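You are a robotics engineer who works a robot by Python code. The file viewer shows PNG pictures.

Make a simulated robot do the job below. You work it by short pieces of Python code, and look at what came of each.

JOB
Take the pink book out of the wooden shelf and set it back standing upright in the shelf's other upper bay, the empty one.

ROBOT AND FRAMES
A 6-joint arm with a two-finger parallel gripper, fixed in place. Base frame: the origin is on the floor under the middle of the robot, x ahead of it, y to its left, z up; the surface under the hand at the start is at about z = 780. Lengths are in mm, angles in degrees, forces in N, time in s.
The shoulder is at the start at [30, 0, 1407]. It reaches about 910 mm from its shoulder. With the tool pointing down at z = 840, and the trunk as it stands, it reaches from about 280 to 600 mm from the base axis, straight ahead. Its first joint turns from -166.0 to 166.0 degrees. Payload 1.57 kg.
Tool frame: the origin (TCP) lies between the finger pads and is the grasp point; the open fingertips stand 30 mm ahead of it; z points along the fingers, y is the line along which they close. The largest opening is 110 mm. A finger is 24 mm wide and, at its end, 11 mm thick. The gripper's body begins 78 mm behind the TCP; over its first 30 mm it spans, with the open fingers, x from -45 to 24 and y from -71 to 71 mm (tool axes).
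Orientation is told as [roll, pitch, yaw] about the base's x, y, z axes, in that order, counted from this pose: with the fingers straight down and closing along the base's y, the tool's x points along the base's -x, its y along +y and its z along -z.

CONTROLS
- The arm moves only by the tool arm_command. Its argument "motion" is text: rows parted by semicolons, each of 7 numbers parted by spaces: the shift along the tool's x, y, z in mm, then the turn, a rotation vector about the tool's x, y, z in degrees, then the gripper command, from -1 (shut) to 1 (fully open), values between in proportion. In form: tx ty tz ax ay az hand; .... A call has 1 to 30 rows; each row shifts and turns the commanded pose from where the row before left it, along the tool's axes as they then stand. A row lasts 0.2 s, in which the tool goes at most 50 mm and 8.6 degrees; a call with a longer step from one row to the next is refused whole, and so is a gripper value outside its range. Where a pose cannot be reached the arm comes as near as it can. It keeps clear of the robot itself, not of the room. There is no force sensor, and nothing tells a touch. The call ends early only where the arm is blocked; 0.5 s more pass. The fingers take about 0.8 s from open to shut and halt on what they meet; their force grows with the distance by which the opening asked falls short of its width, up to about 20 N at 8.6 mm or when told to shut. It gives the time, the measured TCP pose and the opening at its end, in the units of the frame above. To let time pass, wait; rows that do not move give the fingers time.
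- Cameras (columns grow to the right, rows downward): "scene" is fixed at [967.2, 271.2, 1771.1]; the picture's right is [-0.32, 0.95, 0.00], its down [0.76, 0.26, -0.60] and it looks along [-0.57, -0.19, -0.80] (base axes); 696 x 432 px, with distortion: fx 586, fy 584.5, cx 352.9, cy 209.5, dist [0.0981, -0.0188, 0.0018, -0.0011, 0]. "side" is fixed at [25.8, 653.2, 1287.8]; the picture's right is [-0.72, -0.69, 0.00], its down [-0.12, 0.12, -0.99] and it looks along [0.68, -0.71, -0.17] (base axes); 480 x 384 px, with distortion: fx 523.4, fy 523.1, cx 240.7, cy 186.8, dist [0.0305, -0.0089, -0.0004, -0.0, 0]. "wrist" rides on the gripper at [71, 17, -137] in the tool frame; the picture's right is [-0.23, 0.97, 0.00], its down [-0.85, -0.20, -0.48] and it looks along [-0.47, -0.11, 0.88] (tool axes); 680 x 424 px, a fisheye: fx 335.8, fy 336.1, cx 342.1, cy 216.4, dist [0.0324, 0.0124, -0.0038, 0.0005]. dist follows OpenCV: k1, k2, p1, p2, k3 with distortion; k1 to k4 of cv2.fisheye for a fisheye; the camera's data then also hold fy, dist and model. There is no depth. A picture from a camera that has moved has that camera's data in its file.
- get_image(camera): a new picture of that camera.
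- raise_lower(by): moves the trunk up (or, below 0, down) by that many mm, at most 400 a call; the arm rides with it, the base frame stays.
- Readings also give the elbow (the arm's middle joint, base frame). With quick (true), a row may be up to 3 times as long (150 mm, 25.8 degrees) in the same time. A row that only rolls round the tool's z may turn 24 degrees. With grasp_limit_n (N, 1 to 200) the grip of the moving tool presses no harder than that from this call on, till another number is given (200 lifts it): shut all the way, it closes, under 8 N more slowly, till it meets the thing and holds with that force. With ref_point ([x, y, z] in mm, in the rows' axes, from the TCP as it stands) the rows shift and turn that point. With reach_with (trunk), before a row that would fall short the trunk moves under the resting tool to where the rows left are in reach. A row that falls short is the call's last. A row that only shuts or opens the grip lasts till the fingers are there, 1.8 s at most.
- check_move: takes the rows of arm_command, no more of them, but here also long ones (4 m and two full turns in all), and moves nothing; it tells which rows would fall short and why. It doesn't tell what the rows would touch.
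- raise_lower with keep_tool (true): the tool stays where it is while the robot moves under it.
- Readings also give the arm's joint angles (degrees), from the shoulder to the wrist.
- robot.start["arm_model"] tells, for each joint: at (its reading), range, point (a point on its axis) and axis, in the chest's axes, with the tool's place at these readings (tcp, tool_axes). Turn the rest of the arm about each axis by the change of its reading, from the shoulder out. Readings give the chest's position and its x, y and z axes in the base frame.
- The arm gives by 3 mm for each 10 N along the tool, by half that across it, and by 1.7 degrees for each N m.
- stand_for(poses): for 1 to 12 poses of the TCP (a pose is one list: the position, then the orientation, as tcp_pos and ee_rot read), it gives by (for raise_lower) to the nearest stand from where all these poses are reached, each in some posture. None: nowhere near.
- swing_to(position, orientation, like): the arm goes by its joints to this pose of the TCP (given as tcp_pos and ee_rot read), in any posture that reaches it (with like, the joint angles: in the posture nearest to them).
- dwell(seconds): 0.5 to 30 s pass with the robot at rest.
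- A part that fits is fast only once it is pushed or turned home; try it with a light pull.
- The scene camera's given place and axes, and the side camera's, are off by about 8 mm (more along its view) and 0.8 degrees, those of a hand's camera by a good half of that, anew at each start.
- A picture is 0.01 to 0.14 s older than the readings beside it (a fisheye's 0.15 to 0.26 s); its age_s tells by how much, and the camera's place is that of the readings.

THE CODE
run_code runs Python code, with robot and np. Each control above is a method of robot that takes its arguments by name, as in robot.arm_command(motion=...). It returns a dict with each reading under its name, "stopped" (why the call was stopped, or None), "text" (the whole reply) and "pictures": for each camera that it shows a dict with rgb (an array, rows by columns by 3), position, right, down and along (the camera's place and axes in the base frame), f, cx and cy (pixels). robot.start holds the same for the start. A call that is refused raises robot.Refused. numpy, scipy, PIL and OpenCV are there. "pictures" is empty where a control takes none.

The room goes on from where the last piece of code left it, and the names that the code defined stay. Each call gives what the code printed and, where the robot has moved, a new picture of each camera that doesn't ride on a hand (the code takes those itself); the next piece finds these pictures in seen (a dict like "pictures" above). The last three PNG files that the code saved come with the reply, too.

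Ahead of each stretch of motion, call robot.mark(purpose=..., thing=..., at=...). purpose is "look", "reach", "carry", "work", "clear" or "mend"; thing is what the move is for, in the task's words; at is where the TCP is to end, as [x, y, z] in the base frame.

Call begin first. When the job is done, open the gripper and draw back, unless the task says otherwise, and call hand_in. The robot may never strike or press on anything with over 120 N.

Request:
begin()

```text
The code runs in /workdir/runs/start0.
t: 0.0
tcp_pos: [339.0, 287.2, 1235.2]
ee_rot: [-0.1, 0.0, 0.0]
width: 110.2
joint angles: [-42.8, 27.1, 0.0, 112.6, -12.3, 47.0, 30.6]
elbow: [171.2, 127.7, 1695.3]
trunk travel left (down, up): [-400.0, 190.0]
chest position: [0.0, -0.0, 1405.9]
chest axes: [[1.0, -0.0002, 0.0], [0.0002, 1.0, 0.0], [0.0, 0.0, 1.0]]
at 0 s; pictures: scene, side
```

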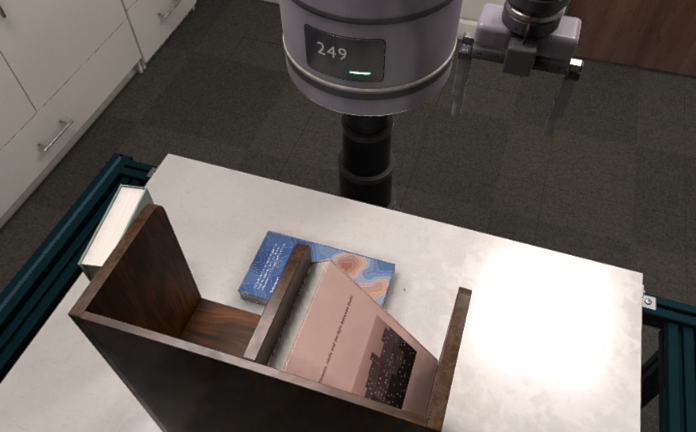

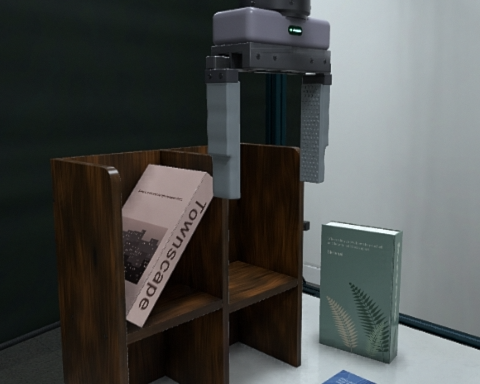

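```python
from PIL import Image
import cv2
print(robot.start.keys())
print(robot.start['arm_model'])
print(robot.start['text'])
pics={}
for c in ['scene','side','wrist']:
    r=robot.get_image(camera=c)
    p=r['pictures'][c]; pics[c]=p
    print(c,{k:v for k,v in p.items() if k!='rgb'})
    im=Image.fromarray(p['rgb']); im=im.resize((im.width*2,im.height*2),Image.LANCZOS); im.save(f'{c}0.png')
```

```text
dict_keys(['stopped', 'text', 't', 'tcp_pos', 'ee_rot', 'width', 'joint angles', 'elbow', 'trunk travel left (down, up)', 'chest position', 'chest axes', 'pictures', 'arm_model'])
{'at': [-42.83, 27.05, 0.0, 112.58, -12.26, 46.97, 30.59], 'range': [[-164.0, 164.0], [-84.0, 118.0], [0.0, 0.0], [2.0, 147.0], [-164.0, 164.0], [-164.0, 164.0], [-172.0, 172.0]], 'point': [[30.0, 0.0, -161.9], [30.0, 0.0, 0.0], [64.3, 31.8, 91.7], [168.3, 128.2, 289.0], [236.9, 191.8, 235.4], [339.2, 286.6, 71.3], [339.2, 286.6, 1.3]], 'axis': [[0.0, 0.0, -1.0], [-0.6798, 0.7334, 0.0], [0.0, 0.0, 0.0], [-0.6798, 0.7334, 0.0], [0.475, 0.4403, -0.7619], [-0.4404, 0.7455, -0.5002], [0.0, -0.0001, -1.0]], 'slides': [False, False, False, False, False, False, False], 'tcp': [339.2, 286.6, -171.7], 'tool_axes': [[-1.0, 0.0003, 0.0], [0.0003, 1.0, -0.0001], [0.0, -0.0001, -1.0]]}
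t: 0.0
tcp_pos: [339.0, 287.2, 1235.2]
ee_rot: [-0.1, 0.0, 0.0]
width: 110.2
joint angles: [-42.8, 27.1, 0.0, 112.6, -12.3, 47.0, 30.6]
elbow: [171.2, 127.7, 1695.3]
trunk travel left (down, up): [-400.0, 190.0]
chest position: [0.0, -0.0, 1405.9]
chest axes: [[1.0, -0.0002, 0.0], [0.0002, 1.0, 0.0], [0.0, 0.0, 1.0]]
scene {'position': array([ 967.2,  271.2, 1771.1]), 'right': array([-0.3196,  0.9476,  0.    ]), 'down': array([ 0.7595,  0.2561, -0.5979]), 'along': array([-0.5666, -0.1911, -0.8016]), 'f': 586.0, 'cx': 352.9, 'cy': 209.5, 'fy': 584.5, 'dist': array([ 0.0981, -0.0188,  0.0018, -0.0011,  0.    ]), 'model': 'radial', 'age_s': 0.019}
side {'position': array([  25.8,  653.2, 1287.8]), 'right': array([-0.7207, -0.6932,  0.    ]), 'down': array([-0.1171,  0.1217, -0.9856]), 'along': array([ 0.6833, -0.7104, -0.1689]), 'f': 523.4, 'cx': 240.7, 'cy': 186.8, 'fy': 523.1, 'dist': array([ 0.0305, -0.0089, -0.0004, -0.    ,  0.    ]), 'model': 'radial', 'age_s': 0.018}
wrist {'position': array([ 268.8,  304. , 1372.9]), 'right': array([2.285e-01, 9.735e-01, 5.000e-04]), 'down': array([ 0.8549, -0.2009,  0.4783]), 'along': array([ 0.4657, -0.1088, -0.8782]), 'f': 335.8, 'cx': 342.1, 'cy': 216.4, 'fy': 336.1, 'dist': array([ 0.0324,  0.0124, -0.0038,  0.0005]), 'model': 'fisheye', 'age_s': 0.237}
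at 0 s; pictures: scene0.png, side0.png, wrist0.png
```

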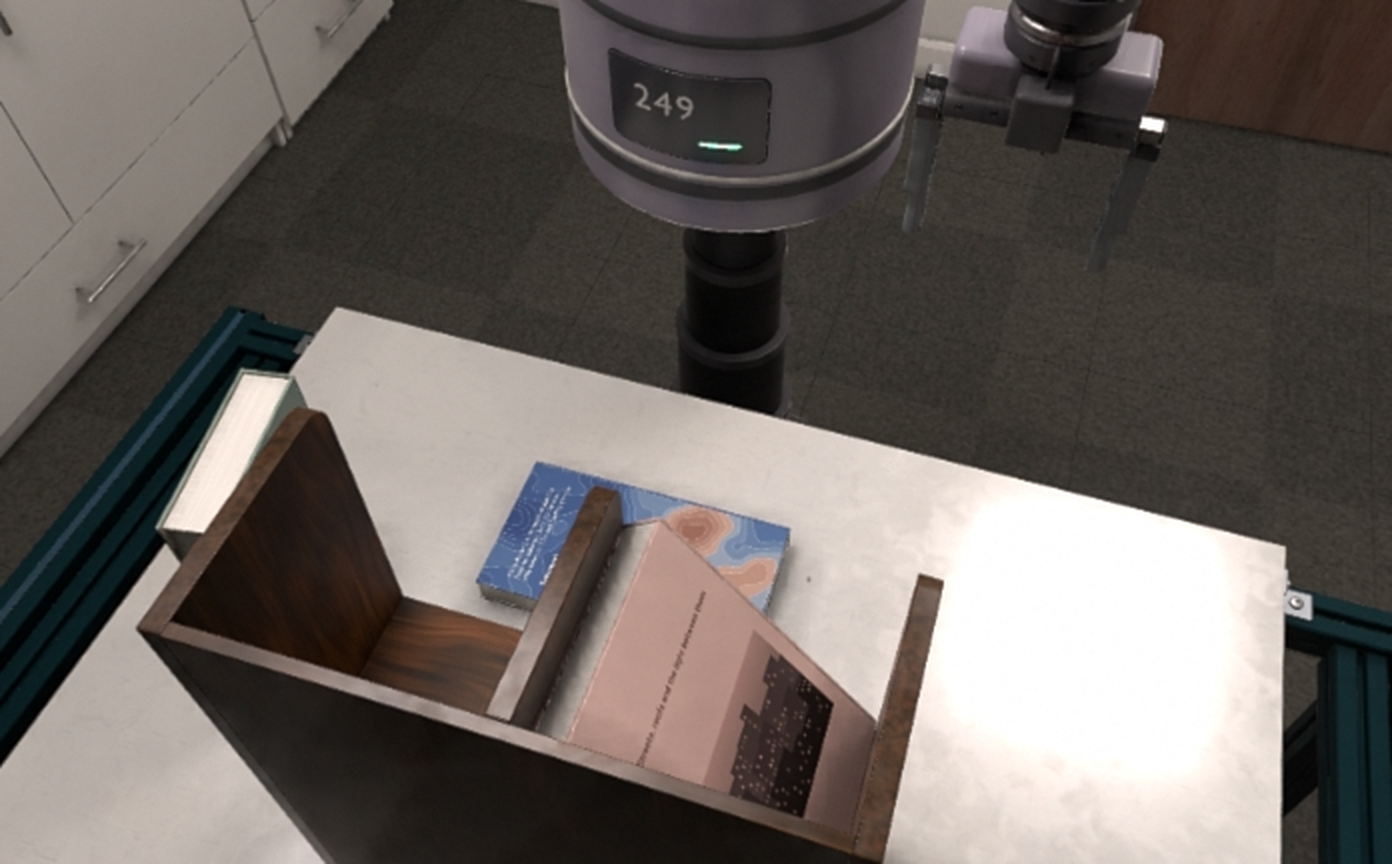

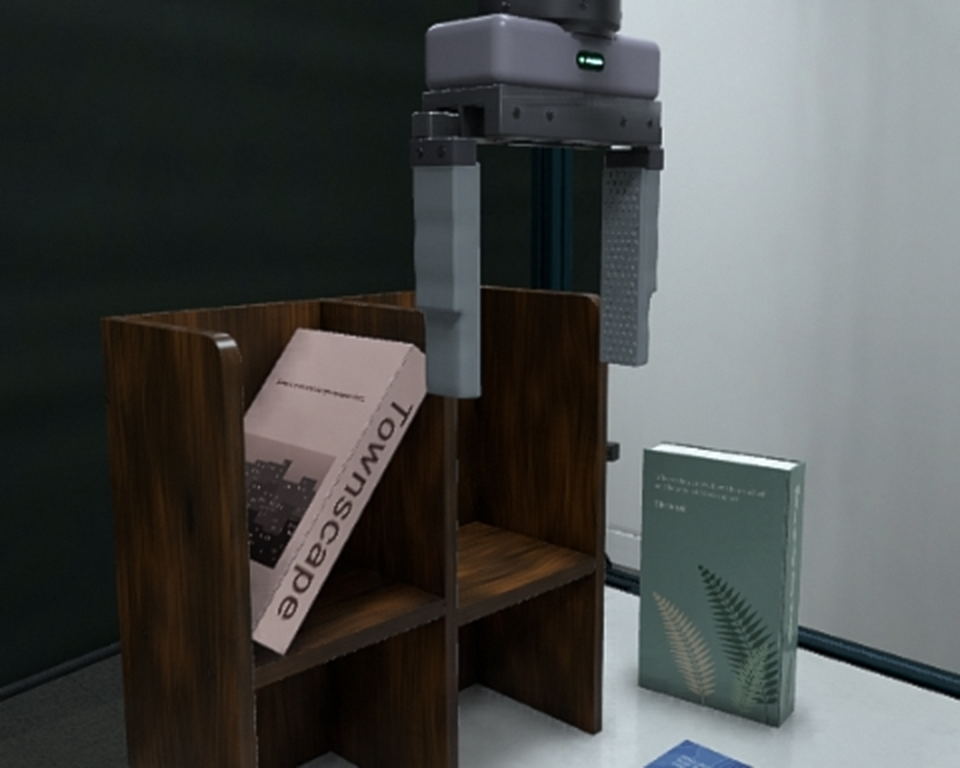

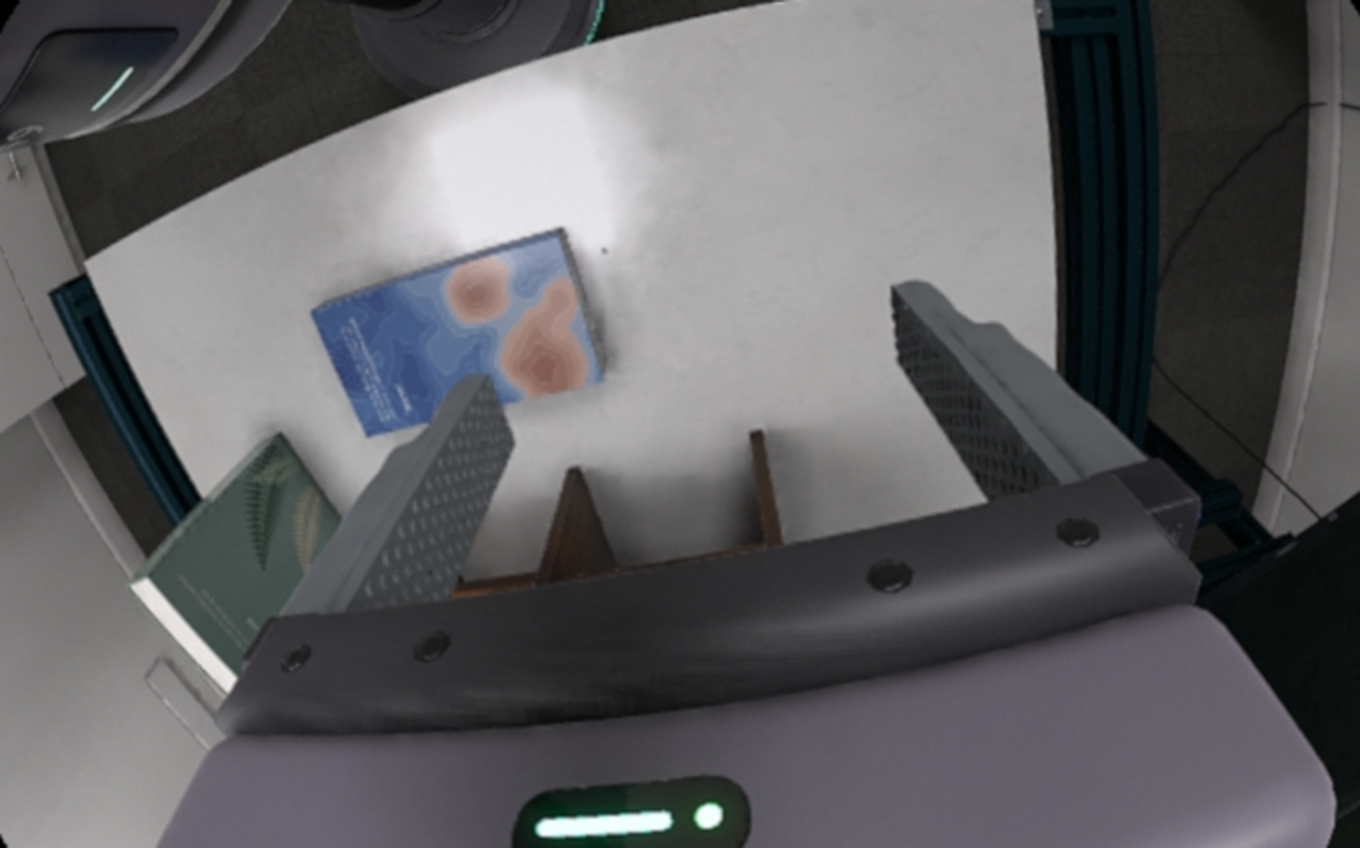

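```python
from PIL import ImageDraw
def Kof(p): return np.array([[p['f'],0,p['cx']],[0,p['fy'],p['cy']],[0,0,1.]])
def Rof(p): return np.array([p['right'],p['down'],p['along']])
def ray(p,uv):
    pt=np.array(uv,float).reshape(1,1,2)
    if p['model']=='fisheye': n=cv2.fisheye.undistortPoints(pt,Kof(p),np.array(p['dist'],float))
    else: n=cv2.undistortPoints(pt,Kof(p),np.array(p['dist'],float))
    d=Rof(p).T@np.array([n[0,0,0],n[0,0,1],1]); return np.array(p['position'],float),d/np.linalg.norm(d)
def proj(p,X):
    X=np.atleast_2d(np.array(X,float)); c=(X-p['position'])@Rof(p).T
    if p['model']=='fisheye':
        r=np.hypot(c[:,0],c[:,1]); th=np.arctan2(r,c[:,2]); k=p['dist']
        td=th*(1+k[0]*th**2+k[1]*th**4+k[2]*th**6+k[3]*th**8)
        return np.stack([p['cx']+p['f']*td*c[:,0]/r,p['cy']+p['fy']*td*c[:,1]/r],1)
    u,_=cv2.projectPoints(c.reshape(-1,1,3),np.zeros(3),np.zeros(3),Kof(p),np.array(p['dist'],float)); return u.reshape(-1,2)
def tri(obs):
    A=np.zeros((3,3));b=np.zeros(3);rs=[]
    for p,uv in obs:
        o,d=ray(p,uv);M=np.eye(3)-np.outer(d,d);A+=M;b+=M@o;rs.append((o,d))
    X=np.linalg.solve(A,b)
    return X,[float(np.linalg.norm(np.cross(X-o,d))) for o,d in rs]
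def atz(p,uv,z,ax=2):
    o,d=ray(p,uv); return o+d*(z-o[ax])/d[ax]
def crop(p,box,s,name,gain=1.0,gamma=1.0,step=10,pts=None,segs=None):
    a=p['rgb'].astype(float)/255
    a=np.clip((a**gamma)*gain,0,1)
    im=Image.fromarray((a*255).astype(np.uint8)).crop(box); im=im.resize((im.width*s,im.height*s),Image.BICUBIC)
    d=ImageDraw.Draw(im)
    T=lambda u,v:((u-box[0]+.5)*s,(v-box[1]+.5)*s)
    for u in range((box[0]//step+1)*step,box[2],step):
        x=T(u,0)[0]; d.line([(x,0),(x,8)],fill=(255,255,0)); d.text((x-8,9),str(u),fill=(255,255,0))
    for v in range((box[1]//step+1)*step,box[3],step):
        y=T(0,v)[1]; d.line([(0,y),(8,y)],fill=(255,255,0)); d.text((10,y-5),str(v),fill=(255,255,0))
    if pts is not None:
        for u,v in pts:
            x,y=T(u,v); d.ellipse([x-3,y-3,x+3,y+3],outline=(0,255,0))
    if segs is not None:
        for sg,col in segs:
            d.line([T(u,v) for u,v in sg],fill=col)
    im.save(name)
crop(pics['scene'],(230,220,490,432),5,'a.png',gamma=0.7)
crop(pics['side'],(40,130,250,350),5,'b.png',gamma=0.6)
crop(pics['scene'],(50,170,290,432),5,'c.png',gamma=0.6)
```

```text
at 0 s; pictures: a.png, b.png, c.png
```

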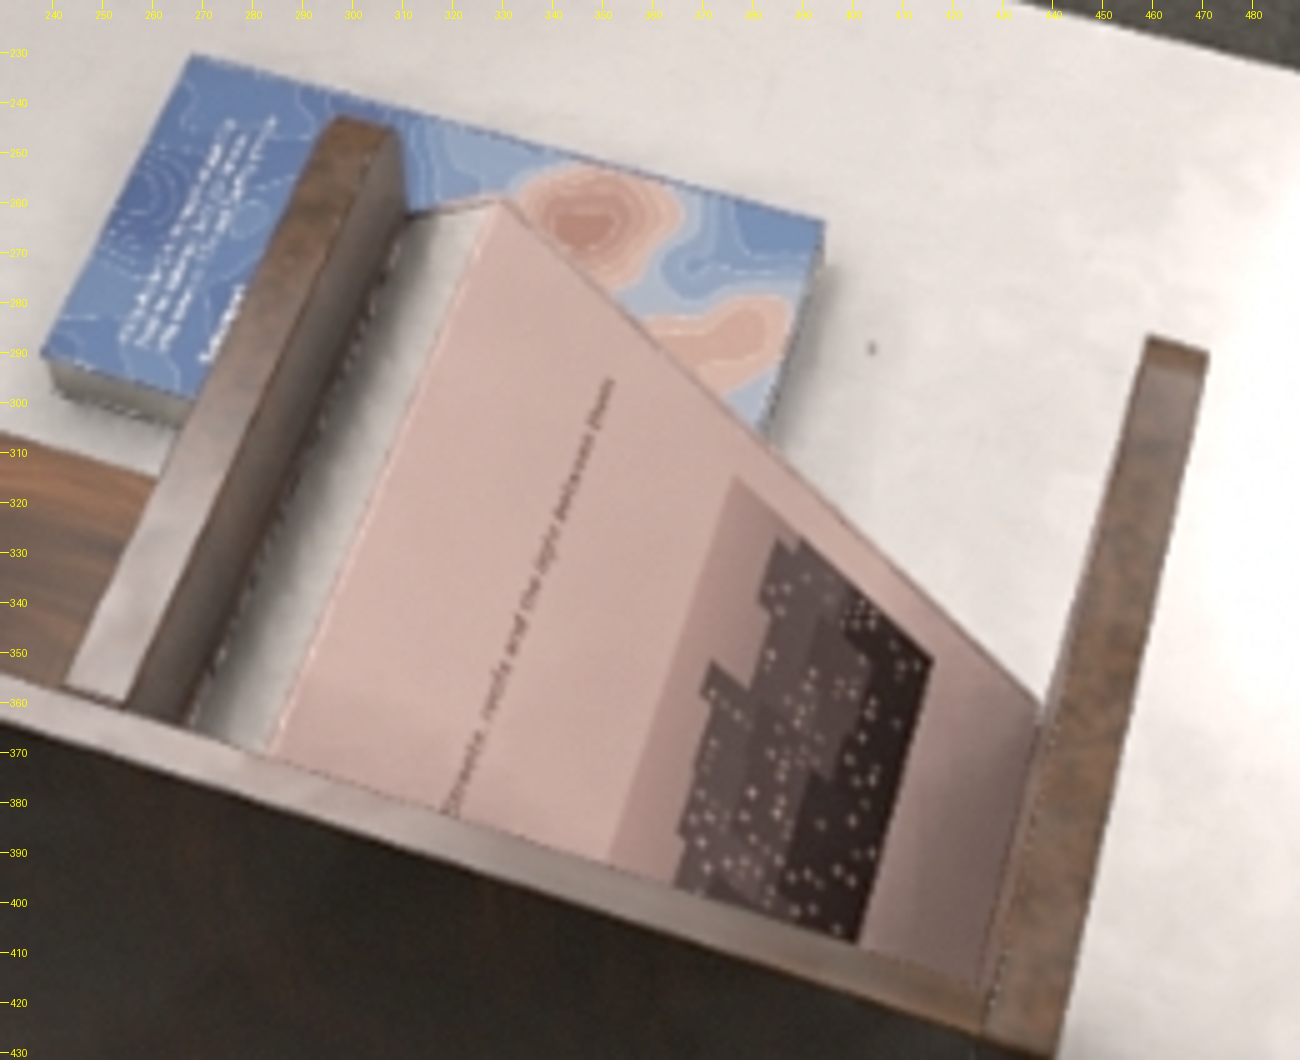

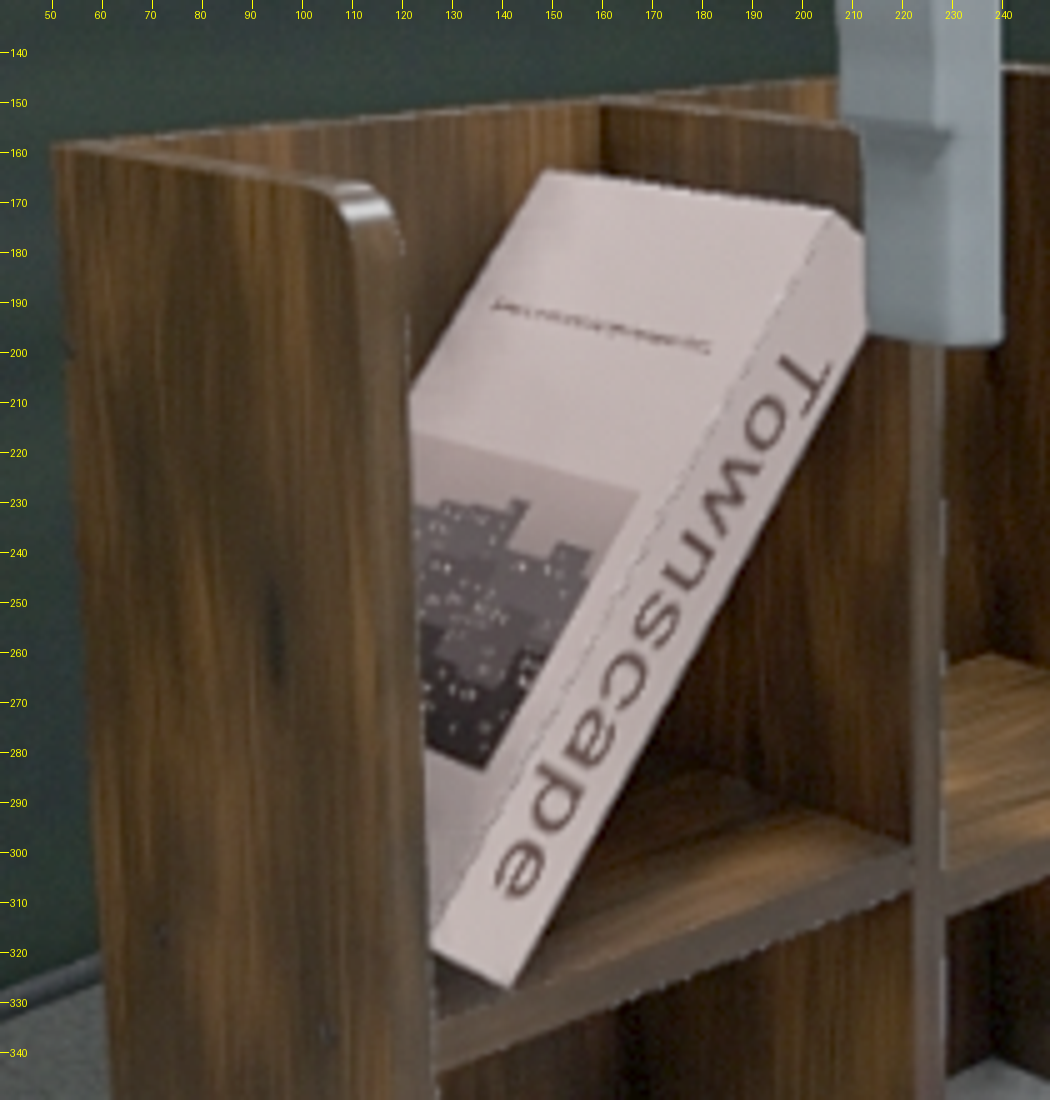

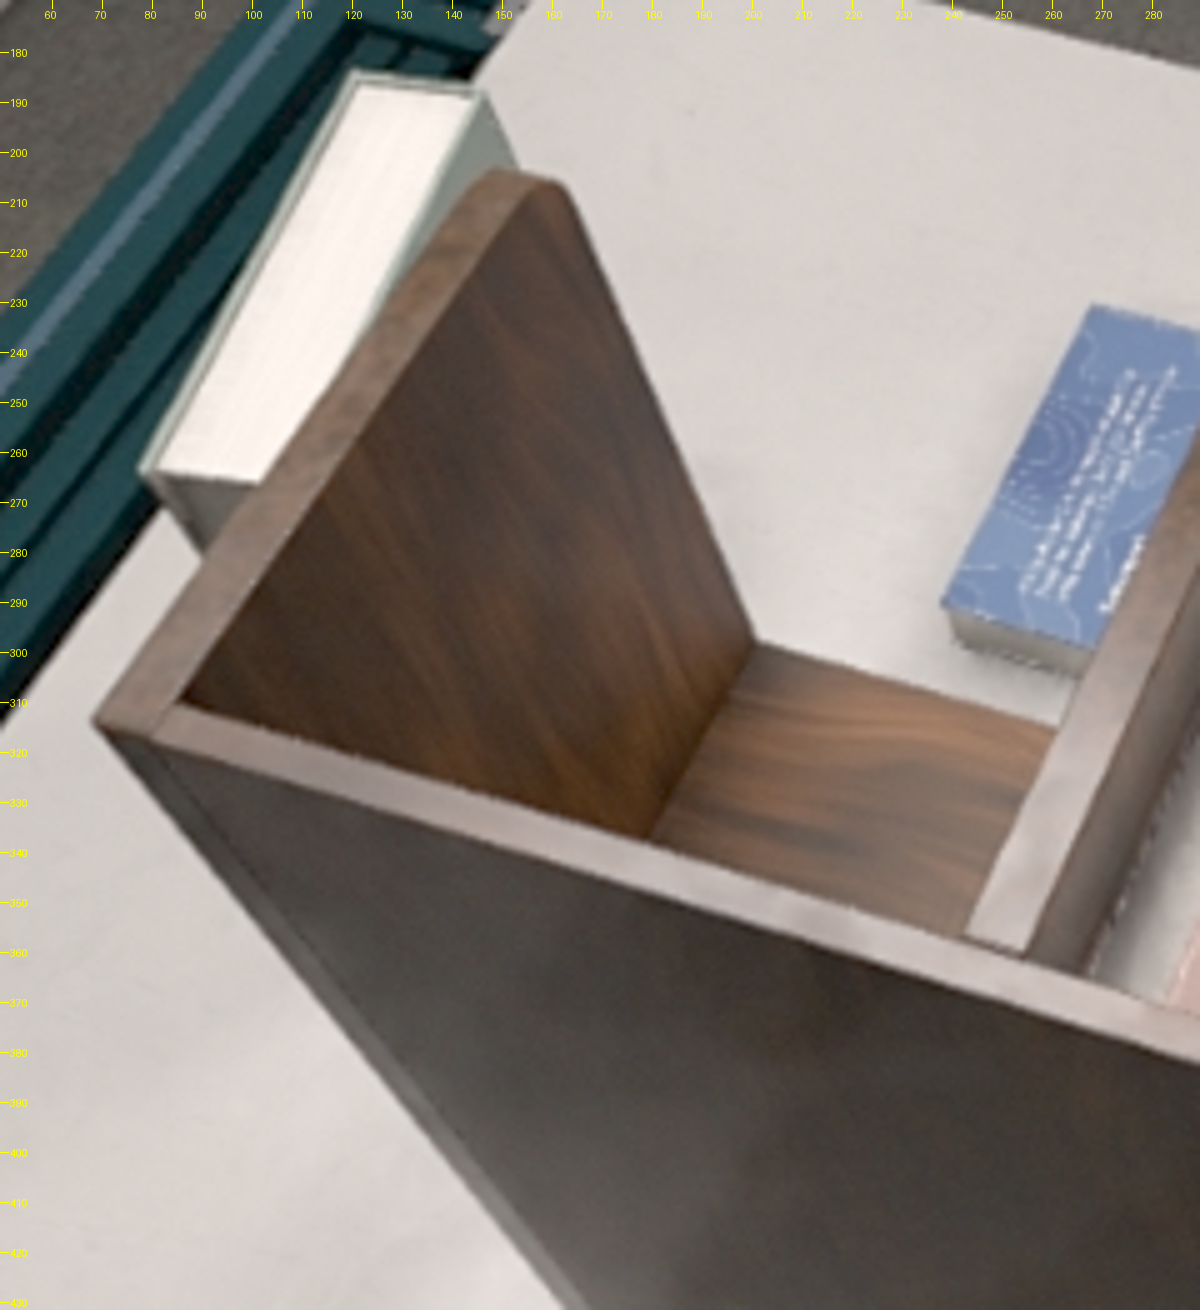

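```python
crop(pics['side'],(195,120,420,384),5,'a.png',gamma=0.6)
crop(pics['scene'],(435,0,605,150),7,'b.png',gamma=0.6)
crop(pics['wrist'],(30,90,470,370),3,'c.png',gamma=0.7,step=20)
```

```text
at 0 s; pictures: a.png, b.png, c.png
```

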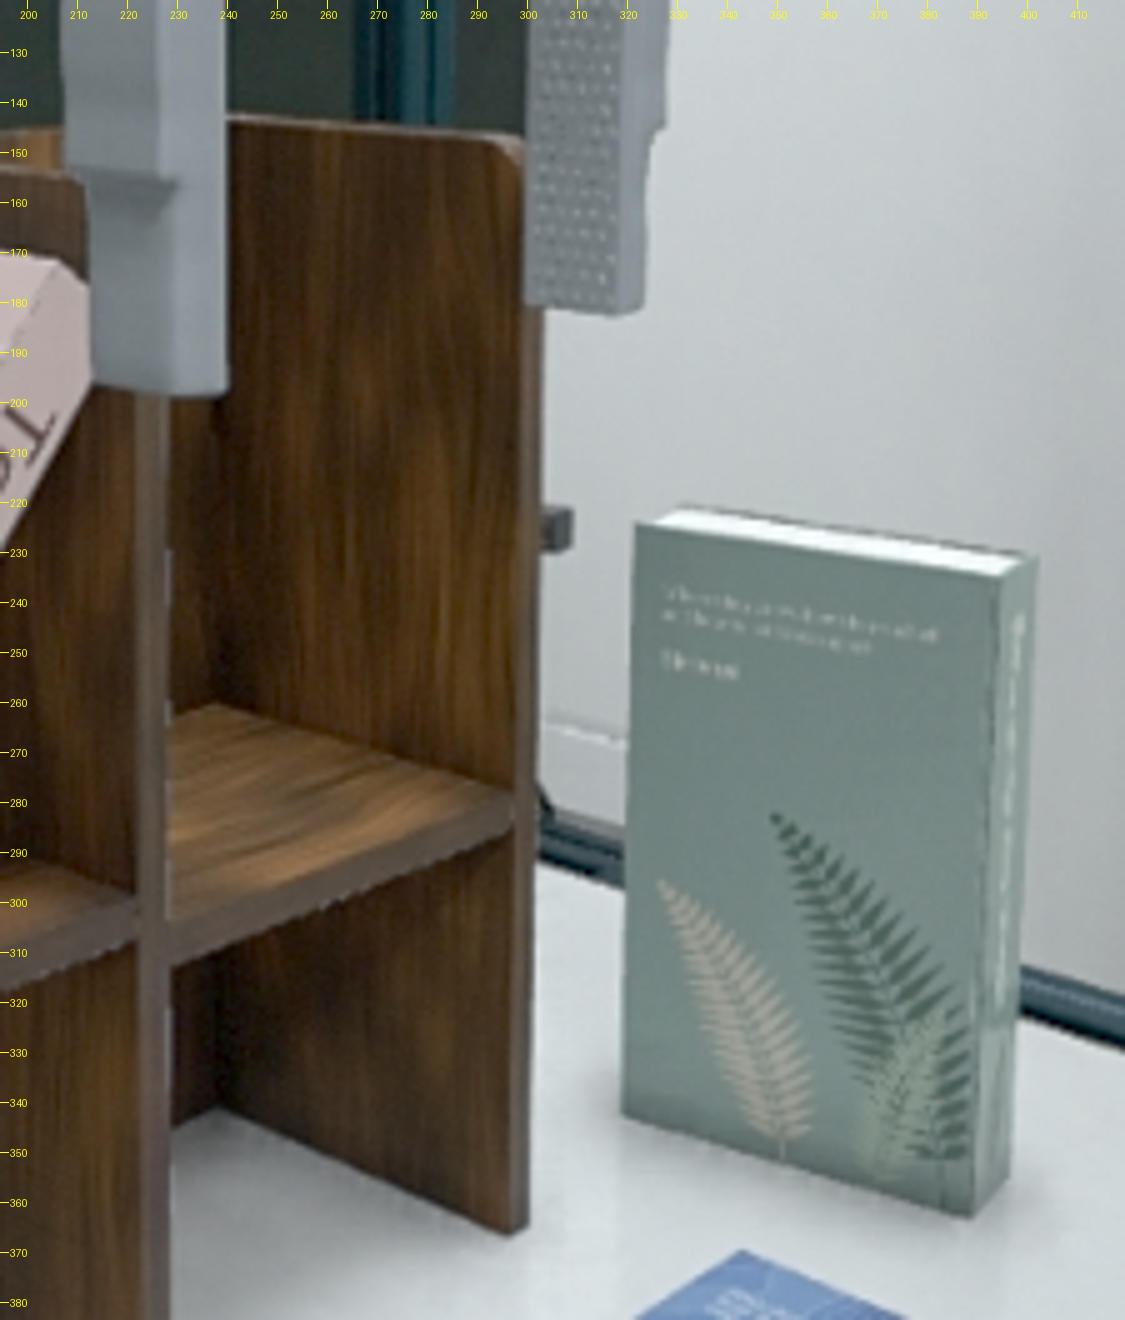

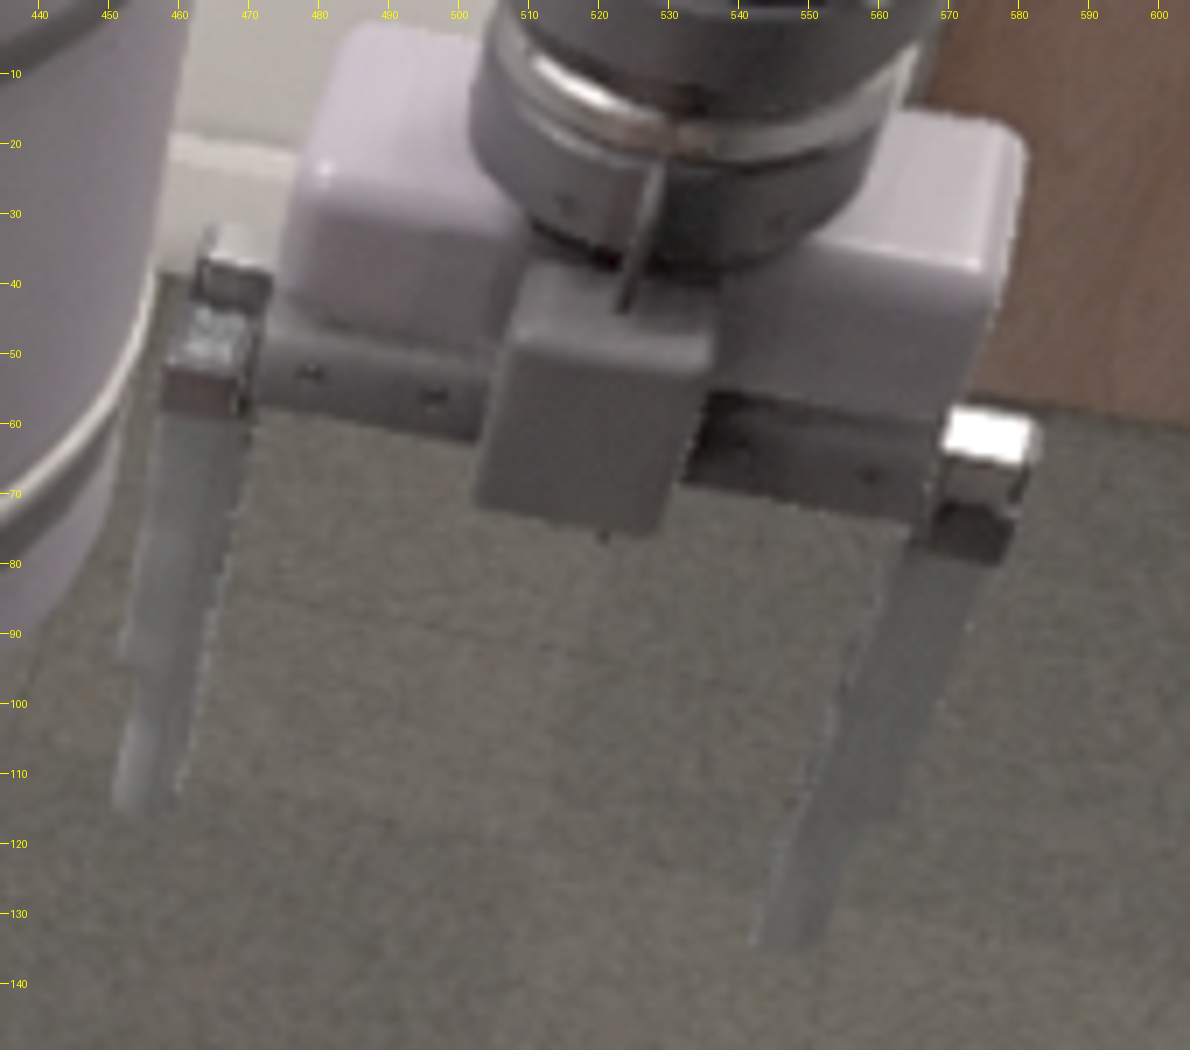

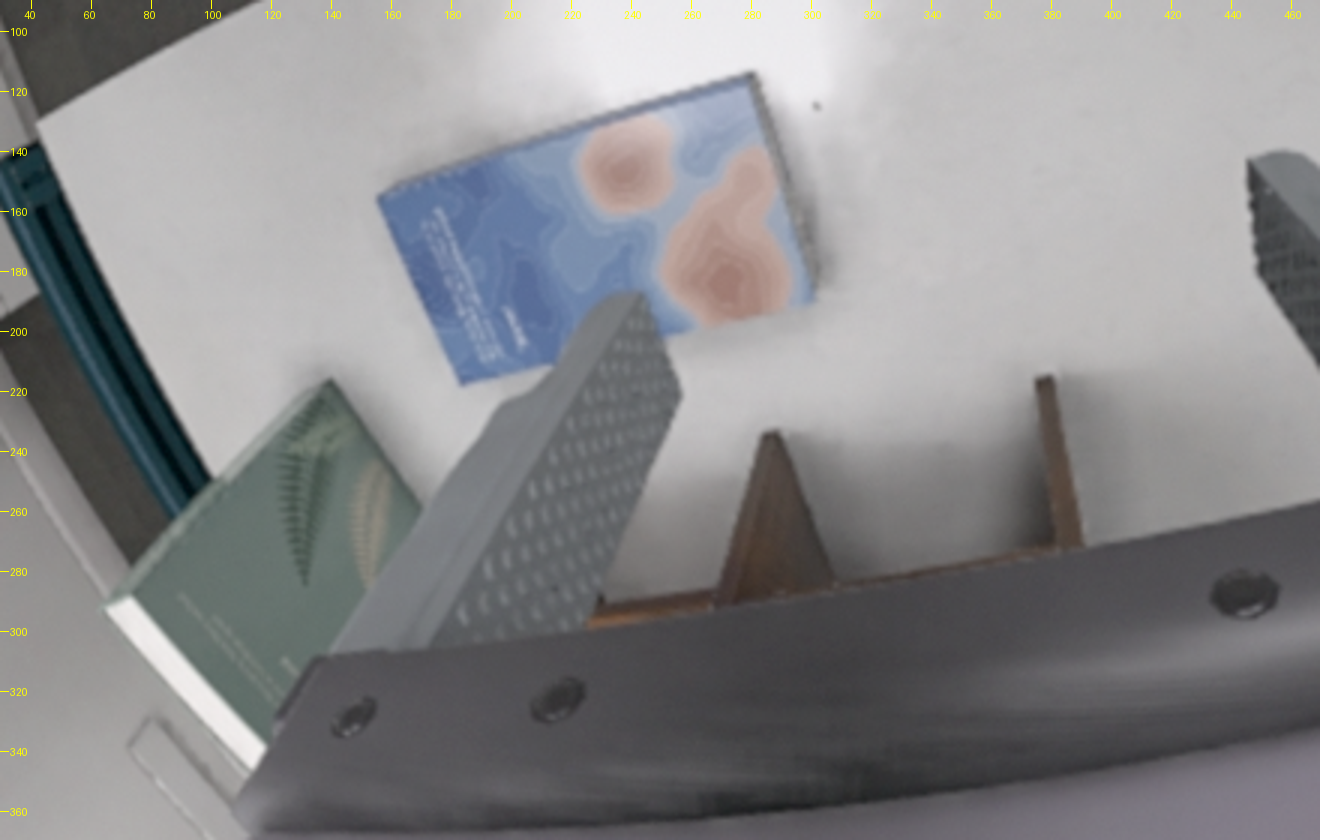

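```python
from scipy.optimize import least_squares
from scipy.spatial.transform import Rotation as Rot
R0=np.diag([-1.,1,-1])
def Rtool(rpy): return Rot.from_euler('xyz',rpy,degrees=True).as_matrix()@R0
def adj(p,d):
    q=dict(p); R=Rot.from_rotvec(np.radians(d[3:])).as_matrix()
    M=Rof(p); U,_,V=np.linalg.svd(M); M=U@V
    M=M@R.T
    q['position']=np.array(p['position'])+d[:3]; q['right'],q['down'],q['along']=M; return q
names=dict(sx=520,sy=100,syaw=0,W=180,t=12,D=160,zt=780,zf=930,zh=1170,tb=8,dd=0,td=12,
           bx=0,by=150,bz=930,lean=35,byaw=0,H=230,Wb=150,T=30)
keys=list(names)
# shelf frame: origin front centre, X into the shelf, Y left. W = inner half width
def S(v,x,y,z):
    a=np.radians(v['syaw']); return np.array([v['sx']+x*np.cos(a)-y*np.sin(a),v['sy']+x*np.sin(a)+y*np.cos(a),z])
def bookR(v): return Rot.from_euler('z',v['syaw']+v['byaw'],degrees=True).as_matrix()@Rot.from_euler('x',v['lean'],degrees=True).as_matrix()
def B(v,x,y,z): # origin: spine bottom underside corner; x depth, y toward upper cover, z along the height
    return S(v,v['bx'],v['by'],v['bz'])+bookR(v)@np.array([x,y,z])
tcp0=np.array([339,287.2,1235.2]);Rt0=Rtool([-0.1,0,0])
F=lambda x,y,z:tcp0+Rt0@np.array([x,y,z])
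free=dict(b1=[300,-50,800],b2=[300,150,800],b3=[430,-50,800],dot=[330,200,780],g1=[400,-170,1000],g2=[400,-200,1000],g3=[530,-200,1000],g4=[400,-170,780],tc=[200,-300,780])
fk=list(free)
def model(v,fr,pc):
    W,t,D,td=v['W'],v['t'],v['D'],v['td']
    return [
 ('scene',B(v,0,v['T'],v['H']),(330.1,259.3),1),('scene',B(v,0,0,v['H']),(310.5,262.9),1.5),('scene',B(v,0,v['T'],0),(437.9,361.1),2),
 ('scene',B(v,pc[0],v['T'],pc[1]),(376.5,314.7),.7),('scene',B(v,pc[0],v['T'],pc[2]),(416.3,351.3),.7),
 ('side',B(v,pc[0],v['T'],pc[1]),(167.5,227.9),.7),('side',B(v,pc[0],v['T'],pc[2]),(136.5,283.7),.7),
 ('side',B(v,0,v['T'],v['H']),(206.1,171.3),.7),('side',B(v,v['Wb'],v['T'],v['H']),(148.5,163.5),.7),('side',B(v,0,0,0),(141.7,327.3),.7),('side',B(v,0,v['T'],0),(125.1,317.9),1),
 ('scene',S(v,D+v['tb'],-W-t,v['zh']),(67.9,313.3),.7),('scene',S(v,D,-W,v['zh']),(85.1,310.1),1),('scene',S(v,0,-W,v['zf']),(200.5,297.3),.7),
 ('scene',S(v,D,-td/2,v['zh']+v['dd']),(242.3,356.3),1),('scene',S(v,D,td/2,v['zh']+v['dd']),(254.7,359.5),1),
 ('scene',S(v,D,W,v['zh']),(426.7,419.5),1.5),
 ('side',S(v,D+v['tb'],W+t,v['zh']),(49.9,158.7),.7),('side',S(v,D,td/2,v['zh']+v['dd']),(160.1,150.7),1),('side',S(v,0,td/2,v['zf']),(221.9,298.7),1),('side',S(v,0,W,v['zf']),(126.3,334.5),2),
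 ('side',S(v,0,-W,v['zf']),(297.3,277.5),.7),('side',S(v,D,-W,v['zf']),(237.9,260.1),.7),('side',S(v,0,-W,v['zt']),(296.9,366.5),.7),('side',S(v,0,-W-t,v['zt']),(300.3,364.7),.7),('side',S(v,D,-W,v['zt']),(238.3,341.1),.7),
 ('wrist',S(v,0,-td/2,v['zt']),(283.8,233.5),1),('wrist',S(v,0,td/2,v['zt']),(289.2,232.8),1),('wrist',S(v,0,W,v['zt']),(374.5,215.5),1),('wrist',S(v,0,W+t,v['zt']),(380.8,214.5),1),
 ('scene',fr['b1'],(267.9,230.1),.7),('wrist',fr['b1'],(155.2,155.8),.7),('scene',fr['b2'],(394.7,263.7),.7),('wrist',fr['b2'],(279.2,116.2),1),
 ('scene',fr['b3'],(237.5,290.1),.7),('wrist',fr['b3'],(183.2,218.2),.7),('side',fr['b3'],(342.9,369.3),.7),
 ('scene',np.r_[fr['dot'][:2],v['zt']],(403.9,289.1),.5),('wrist',np.r_[fr['dot'][:2],v['zt']],(301.8,124.5),.5),
 ('scene',fr['g1'],(146.7,187.3),1),('side',fr['g1'],(394.7,234.5),1),('wrist',fr['g1'],(73.2,288.2),1),
 ('scene',fr['g2'],(120.1,183.5),1),('side',fr['g2'],(402.1,230.7),1),('wrist',fr['g2'],(64.2,292.2),1),
 ('scene',fr['g3'],(77.1,263.1),1),('side',fr['g3'],(330.5,220.3),1),
 ('side',np.r_[fr['g4'][:2],v['zt']],(388.9,363.3),1),('wrist',np.r_[fr['g4'][:2],v['zt']],(139.8,215.8),1),
 ('scene',np.r_[fr['tc'][:2],v['zt']],(168,153.5),1),('wrist',np.r_[fr['tc'][:2],v['zt']],(41.8,130.2),1),
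 ('side',F(-12,-55,30),(299.5,180.3),1.5),('side',F(12,-55,30),(317.9,182.7),1.5),('side',F(-12,66,30),(212.9,196.3),2),('side',F(12,55,30),(240.3,197.5),1.5),
 ('scene',F(-12,-66,30),(450.5,114.9),2),('scene',F(-12,55,30),(541.9,134.5),2),('scene',F(-12,66,30),(551.4,135.2),2),
 ('wrist',F(12,-55,30),(243.2,187.2),2.5),('wrist',F(-12,-55,30),(256.8,221.5),2.5),('wrist',F(12,55,30),(445.2,142.8),2.5),('wrist',F(-12,55,30),(448.8,180.2),2.5),
 ]
cams=['scene','side','wrist']
def unpack(x):
    v=dict(zip(keys,x[:len(keys)])); i=len(keys)
    fr={k:x[i+3*j:i+3*j+3] for j,k in enumerate(fk)}; i+=3*len(fk)
    pc=x[i:i+3]; i+=3
    cd={c:x[i+6*j:i+6*j+6] for j,c in enumerate(cams)}
    return v,fr,pc,cd
def res(x,show=False):
    v,fr,pc,cd=unpack(x); P={c:adj(pics[c],cd[c]) for c in cams}; r=[]
    for c,X,uv,s in model(v,fr,pc):
        e=proj(P[c],X)[0]-uv; r+=list(e/s)
        if show: print(c,X.round(0),uv,e.round(1))
    for c in cams:
        k=0.55 if c=='wrist' else 1
        r+=list(cd[c][:3]/(5*k))+list(cd[c][3:]/(0.5*k))
    r+=[(v['zt']-780)/5,(v['bz']-v['zf'])/1,v['byaw']/3,v['dd']/3]
    r+=[(fr[k][2]-780)/100 for k in ['dot','g4','tc']]
    return np.array(r)
x0=np.r_[[names[k] for k in keys],np.concatenate([free[k] for k in fk]),[12,130,30],np.zeros(18)].astype(float)
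sol=least_squares(res,x0,loss='soft_l1')
v,fr,pc,cd=unpack(sol.x); res(sol.x,True)
sd=np.sqrt(np.diag(np.linalg.inv(sol.jac.T@sol.jac)))
for k,s in zip(keys,sd): print(k,round(v[k],1),round(s,1))
print({k:a.round(0) for k,a in fr.items()},pc,{k:a.round(2) for k,a in cd.items()})
```

```text
scene [ 609.  132. 1180.] (330.1, 259.3) [ 0.1 -0.5]
scene [ 610.  104. 1158.] (310.5, 262.9) [-1.5  0.2]
scene [608. 284. 992.] (437.9, 361.1) [-0.3 -0.4]
scene [ 622.  196. 1101.] (376.5, 314.7) [ 0.1 -0.1]
scene [ 622.  253. 1030.] (416.3, 351.3) [-0.2  0.2]
side [ 622.  196. 1101.] (167.5, 227.9) [0.2 0.1]
side [ 622.  253. 1030.] (136.5, 283.7) [0.1 0. ]
side [ 609.  132. 1180.] (206.1, 171.3) [-0.5  0.2]
side [ 755.  133. 1180.] (148.5, 163.5) [ 0. -0.]
side [609. 256. 970.] (141.7, 327.3) [0.2 0.4]
side [608. 284. 992.] (125.1, 317.9) [-0.8  0.4]
scene [ 768. -103. 1200.] (67.9, 313.3) [-0.1  0.1]
scene [ 759.  -88. 1200.] (85.1, 310.1) [ 0.6 -0.3]
scene [603. -88. 965.] (200.5, 297.3) [-0.2 -2.2]
scene [ 760.   91. 1201.] (242.3, 356.3) [0.1 0.5]
scene [ 760.  104. 1201.] (254.7, 359.5) [-0.4  1.1]
scene [ 761.  283. 1200.] (426.7, 419.5) [ 1.1 -2.5]
side [ 770.  298. 1200.] (49.9, 158.7) [0.5 0.1]
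side [ 760.  104. 1201.] (160.1, 150.7) [-0.1 -0.7]
side [604. 105. 965.] (221.9, 298.7) [0.1 3.8]
side [605. 284. 965.] (126.3, 334.5) [-0.1  3.6]
side [603. -88. 965.] (297.3, 277.5) [-0.1 -2.8]
side [759. -88. 965.] (237.9, 260.1) [ 0.3 -2.9]
side [603. -88. 780.] (296.9, 366.5) [-1.3  0.8]
side [ 603. -103.  780.] (300.3, 364.7) [ 0.2 -0.2]
side [759. -88. 780.] (238.3, 341.1) [-0.1 -0. ]
wrist [604.  92. 780.] (283.8, 233.5) [0.1 0.2]
wrist [604. 105. 780.] (289.2, 232.8) [ 0.5 -0.2]
wrist [605. 284. 780.] (374.5, 215.5) [-0.5  0.7]
wrist [605. 299. 780.] (380.8, 214.5) [0.5 0.2]
scene [362. -96. 812.] (267.9, 230.1) [0.2 0.2]
wrist [362. -96. 812.] (155.2, 155.8) [-0.3  0. ]
scene [360. 166. 811.] (394.7, 263.7) [0.1 0. ]
wrist [360. 166. 811.] (279.2, 116.2) [-0.1  0. ]
scene [504. -97. 811.] (237.5, 290.1) [-0.1 -0.1]
wrist [504. -97. 811.] (183.2, 218.2) [ 0.  -0.1]
side [504. -97. 811.] (342.9, 369.3) [-0.1 -0. ]
scene [390. 194. 780.] (403.9, 289.1) [-0.  -0.1]
wrist [390. 194. 780.] (301.8, 124.5) [0.1 0. ]
scene [ 484. -225. 1039.] (146.7, 187.3) [-0.1 -0.4]
side [ 484. -225. 1039.] (394.7, 234.5) [-0.2  0.2]
wrist [ 484. -225. 1039.] (73.2, 288.2) [ 0.3 -0. ]
scene [ 490. -268. 1037.] (120.1, 183.5) [0.3 0.8]
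side [ 490. -268. 1037.] (402.1, 230.7) [0.1 0.1]
wrist [ 490. -268. 1037.] (64.2, 292.2) [-1.4  0.4]
scene [ 640. -245. 1038.] (77.1, 263.1) [0.1 0.3]
side [ 640. -245. 1038.] (330.5, 220.3) [ 0.3 -0.3]
side [ 485. -229.  780.] (388.9, 363.3) [-0.  -0.2]
wrist [ 485. -229.  780.] (139.8, 215.8) [ 0.1 -0.2]
scene [ 211. -406.  780.] (168, 153.5) [ 0.1 -0.1]
wrist [ 211. -406.  780.] (41.8, 130.2) [-0.1  0.1]
side [ 351.  232. 1205.] (299.5, 180.3) [-0.2 -0.2]
side [ 327.  232. 1205.] (317.9, 182.7) [ 0.4 -0. ]
side [ 351.  353. 1205.] (212.9, 196.3) [-0.4 -1.1]
side [ 327.  342. 1205.] (240.3, 197.5) [ 0.7 -0.4]
scene [ 351.  221. 1205.] (450.5, 114.9) [1.7 0.6]
scene [ 351.  342. 1205.] (541.9, 134.5) [ 0.2 -0. ]
scene [ 351.  353. 1205.] (551.4, 135.2) [-0.8  1.1]
wrist [ 327.  232. 1205.] (243.2, 187.2) [ 1.7 -2.7]
wrist [ 351.  232. 1205.] (256.8, 221.5) [ 2.3 -0.6]
wrist [ 327.  342. 1205.] (445.2, 142.8) [-2.3 -1.5]
wrist [ 351.  342. 1205.] (448.8, 180.2) [-1.4  2. ]
sx 603.8 2.9
sy 98.3 2.4
syaw -0.2 0.3
W 185.9 1.4
t 15.0 1.1
D 156.2 1.7
zt 780.2 3.4
zf 965.2 4.5
zh 1199.8 2.0
tb 9.0 1.1
dd 1.2 1.7
td 13.1 1.3
bx 4.1 1.9
by 157.3 1.9
bz 969.6 2.3
lean 38.9 0.4
byaw 0.6 0.8
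H 241.4 2.0
Wb 145.3 3.9
T 36.1 1.9
{'b1': array([362., -96., 812.]), 'b2': array([360., 166., 811.]), 'b3': array([504., -97., 811.]), 'dot': array([390., 194., 780.]), 'g1': array([ 484., -225., 1039.]), 'g2': array([ 490., -268., 1037.]), 'g3': array([ 640., -245., 1038.]), 'g4': array([ 485., -229.,  780.]), 'tc': array([ 211., -406.,  780.])} [ 13.56200657 139.72810409  48.77754481] {'scene': array([-4.57,  0.57, -4.26, -0.16,  0.96, -0.89]), 'side': array([-6.74,  1.42, -1.43, -0.27, -0.23,  0.74]), 'wrist': array([-0.64, -0.51, -0.92, -0.78, -0.61, -0.09])}
at 0 s; pictures: none, as the robot has not moved
```

```python
names2=dict(v); names2['zr']=959; names2['zf']=971; names2['dy']=0
keys=list(names2)
_old=model
def model(v,fr,pc):
    W,t,D,td=v['W'],v['t'],v['D'],v['td']
    out=[]
    for c,X,uv,s in _old(v,fr,pc):
        if uv in [(200.5,297.3),(297.3,277.5),(237.9,260.1)]: X=np.r_[X[:2],v['zr']]
        if uv in [(242.3,356.3),(254.7,359.5),(160.1,150.7),(221.9,298.7),(283.8,233.5),(289.2,232.8)]: X=X+[0,v['dy'],0]
        if uv==(426.7,419.5): continue
        out.append((c,X,uv,s))
    out.append(('side',S(v,0,-td/2+v['dy'],v['zr']),(228,303.7),1.5))
    return out
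x0=np.r_[[names2[k] for k in keys],np.concatenate([fr[k] for k in fk]),pc,np.concatenate([cd[c] for c in cams])]
sol=least_squares(res,x0,loss='soft_l1')
v,fr,pc,cd=unpack(sol.x); print(np.abs(res(sol.x)).max(),sol.cost)
sd=np.sqrt(np.diag(np.linalg.inv(sol.jac.T@sol.jac)))
print({k:(round(v[k],1),round(s,1)) for k,s in zip(keys,sd)})
print({k:a.round(2) for k,a in cd.items()})
P={c:adj(pics[c],cd[c]) for c in cams}
def boxedges(f,xs,ys,zs):
    E=[]
    for y in ys:
        for z in zs: E.append((f(xs[0],y,z),f(xs[1],y,z)))
    for x in xs:
        for z in zs: E.append((f(x,ys[0],z),f(x,ys[1],z)))
    for x in xs:
        for y in ys: E.append((f(x,y,zs[0]),f(x,y,zs[1])))
    return E
def shelfE(v):
    f=lambda x,y,z:S(v,x,y,z); W,t,D,td,dy=v['W'],v['t'],v['D'],v['td'],v['dy']
    return boxedges(f,(0,D),(-W-t,-W),(v['zt'],v['zh']))+boxedges(f,(0,D),(W,W+t),(v['zt'],v['zh']))+boxedges(f,(0,D),(dy-td/2,dy+td/2),(v['zt'],v['zh']))+boxedges(f,(0,D),(dy+td/2,W),(v['zf']-14,v['zf']))+boxedges(f,(0,D),(-W,dy-td/2),(v['zr']-14,v['zr']))
def bookE(v): return boxedges(lambda x,y,z:B(v,x,y,z),(0,v['Wb']),(0,v['T']),(0,v['H']))
def segs(p,E,col): return [(proj(p,np.linspace(a,b,12)),col) for a,b in E]
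crop(P['side'],(40,120,320,384),4,'a.png',gamma=0.6,segs=segs(P['side'],shelfE(v),(0,255,255))+segs(P['side'],bookE(v),(255,0,0)))
crop(P['scene'],(50,170,490,432),3,'b.png',gamma=0.6,step=20,segs=segs(P['scene'],shelfE(v),(0,255,255))+segs(P['scene'],bookE(v),(255,0,0)))
for n,q in dict(botU=(0,0,0),botC=(0,v['T'],0),topU=(0,0,v['H']),topC=(0,v['T'],v['H'])).items(): print(n,B(v,*q).round(1))
```

```text
2.4284111024174537 14.61320588436633
{'sx': (np.float64(602.3), np.float64(2.9)), 'sy': (np.float64(98.6), np.float64(2.7)), 'syaw': (np.float64(0.1), np.float64(0.3)), 'W': (np.float64(187.0), np.float64(1.5)), 't': (np.float64(13.8), np.float64(1.1)), 'D': (np.float64(155.8), np.float64(1.6)), 'zt': (np.float64(777.2), np.float64(3.7)), 'zf': (np.float64(970.6), np.float64(2.3)), 'zh': (np.float64(1199.4), np.float64(1.9)), 'tb': (np.float64(9.1), np.float64(1.1)), 'dd': (np.float64(-0.1), np.float64(1.7)), 'td': (np.float64(13.3), np.float64(1.3)), 'bx': (np.float64(4.7), np.float64(1.8)), 'by': (np.float64(158.6), np.float64(1.9)), 'bz': (np.float64(970.6), np.float64(2.2)), 'lean': (np.float64(39.1), np.float64(0.4)), 'byaw': (np.float64(0.5), np.float64(0.7)), 'H': (np.float64(240.5), np.float64(2.0)), 'Wb': (np.float64(143.9), np.float64(3.7)), 'T': (np.float64(34.6), np.float64(1.6)), 'zr': (np.float64(956.8), np.float64(2.7)), 'dy': (np.float64(-0.8), np.float64(1.1))}
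{'scene': array([-6.46,  0.76, -4.86, -0.1 ,  0.9 , -0.82]), 'side': array([-5.62,  1.63,  1.05, -0.01, -0.11,  0.62]), 'wrist': array([ 0.19, -0.95, -1.2 , -0.67, -0.33, -0.07])}
botU [606.8 257.3 970.6]
botC [606.5 284.1 992.5]
topU [ 608.5  105.5 1157.2]
topC [ 608.2  132.3 1179. ]
at 0 s; pictures: a.png, b.png
```

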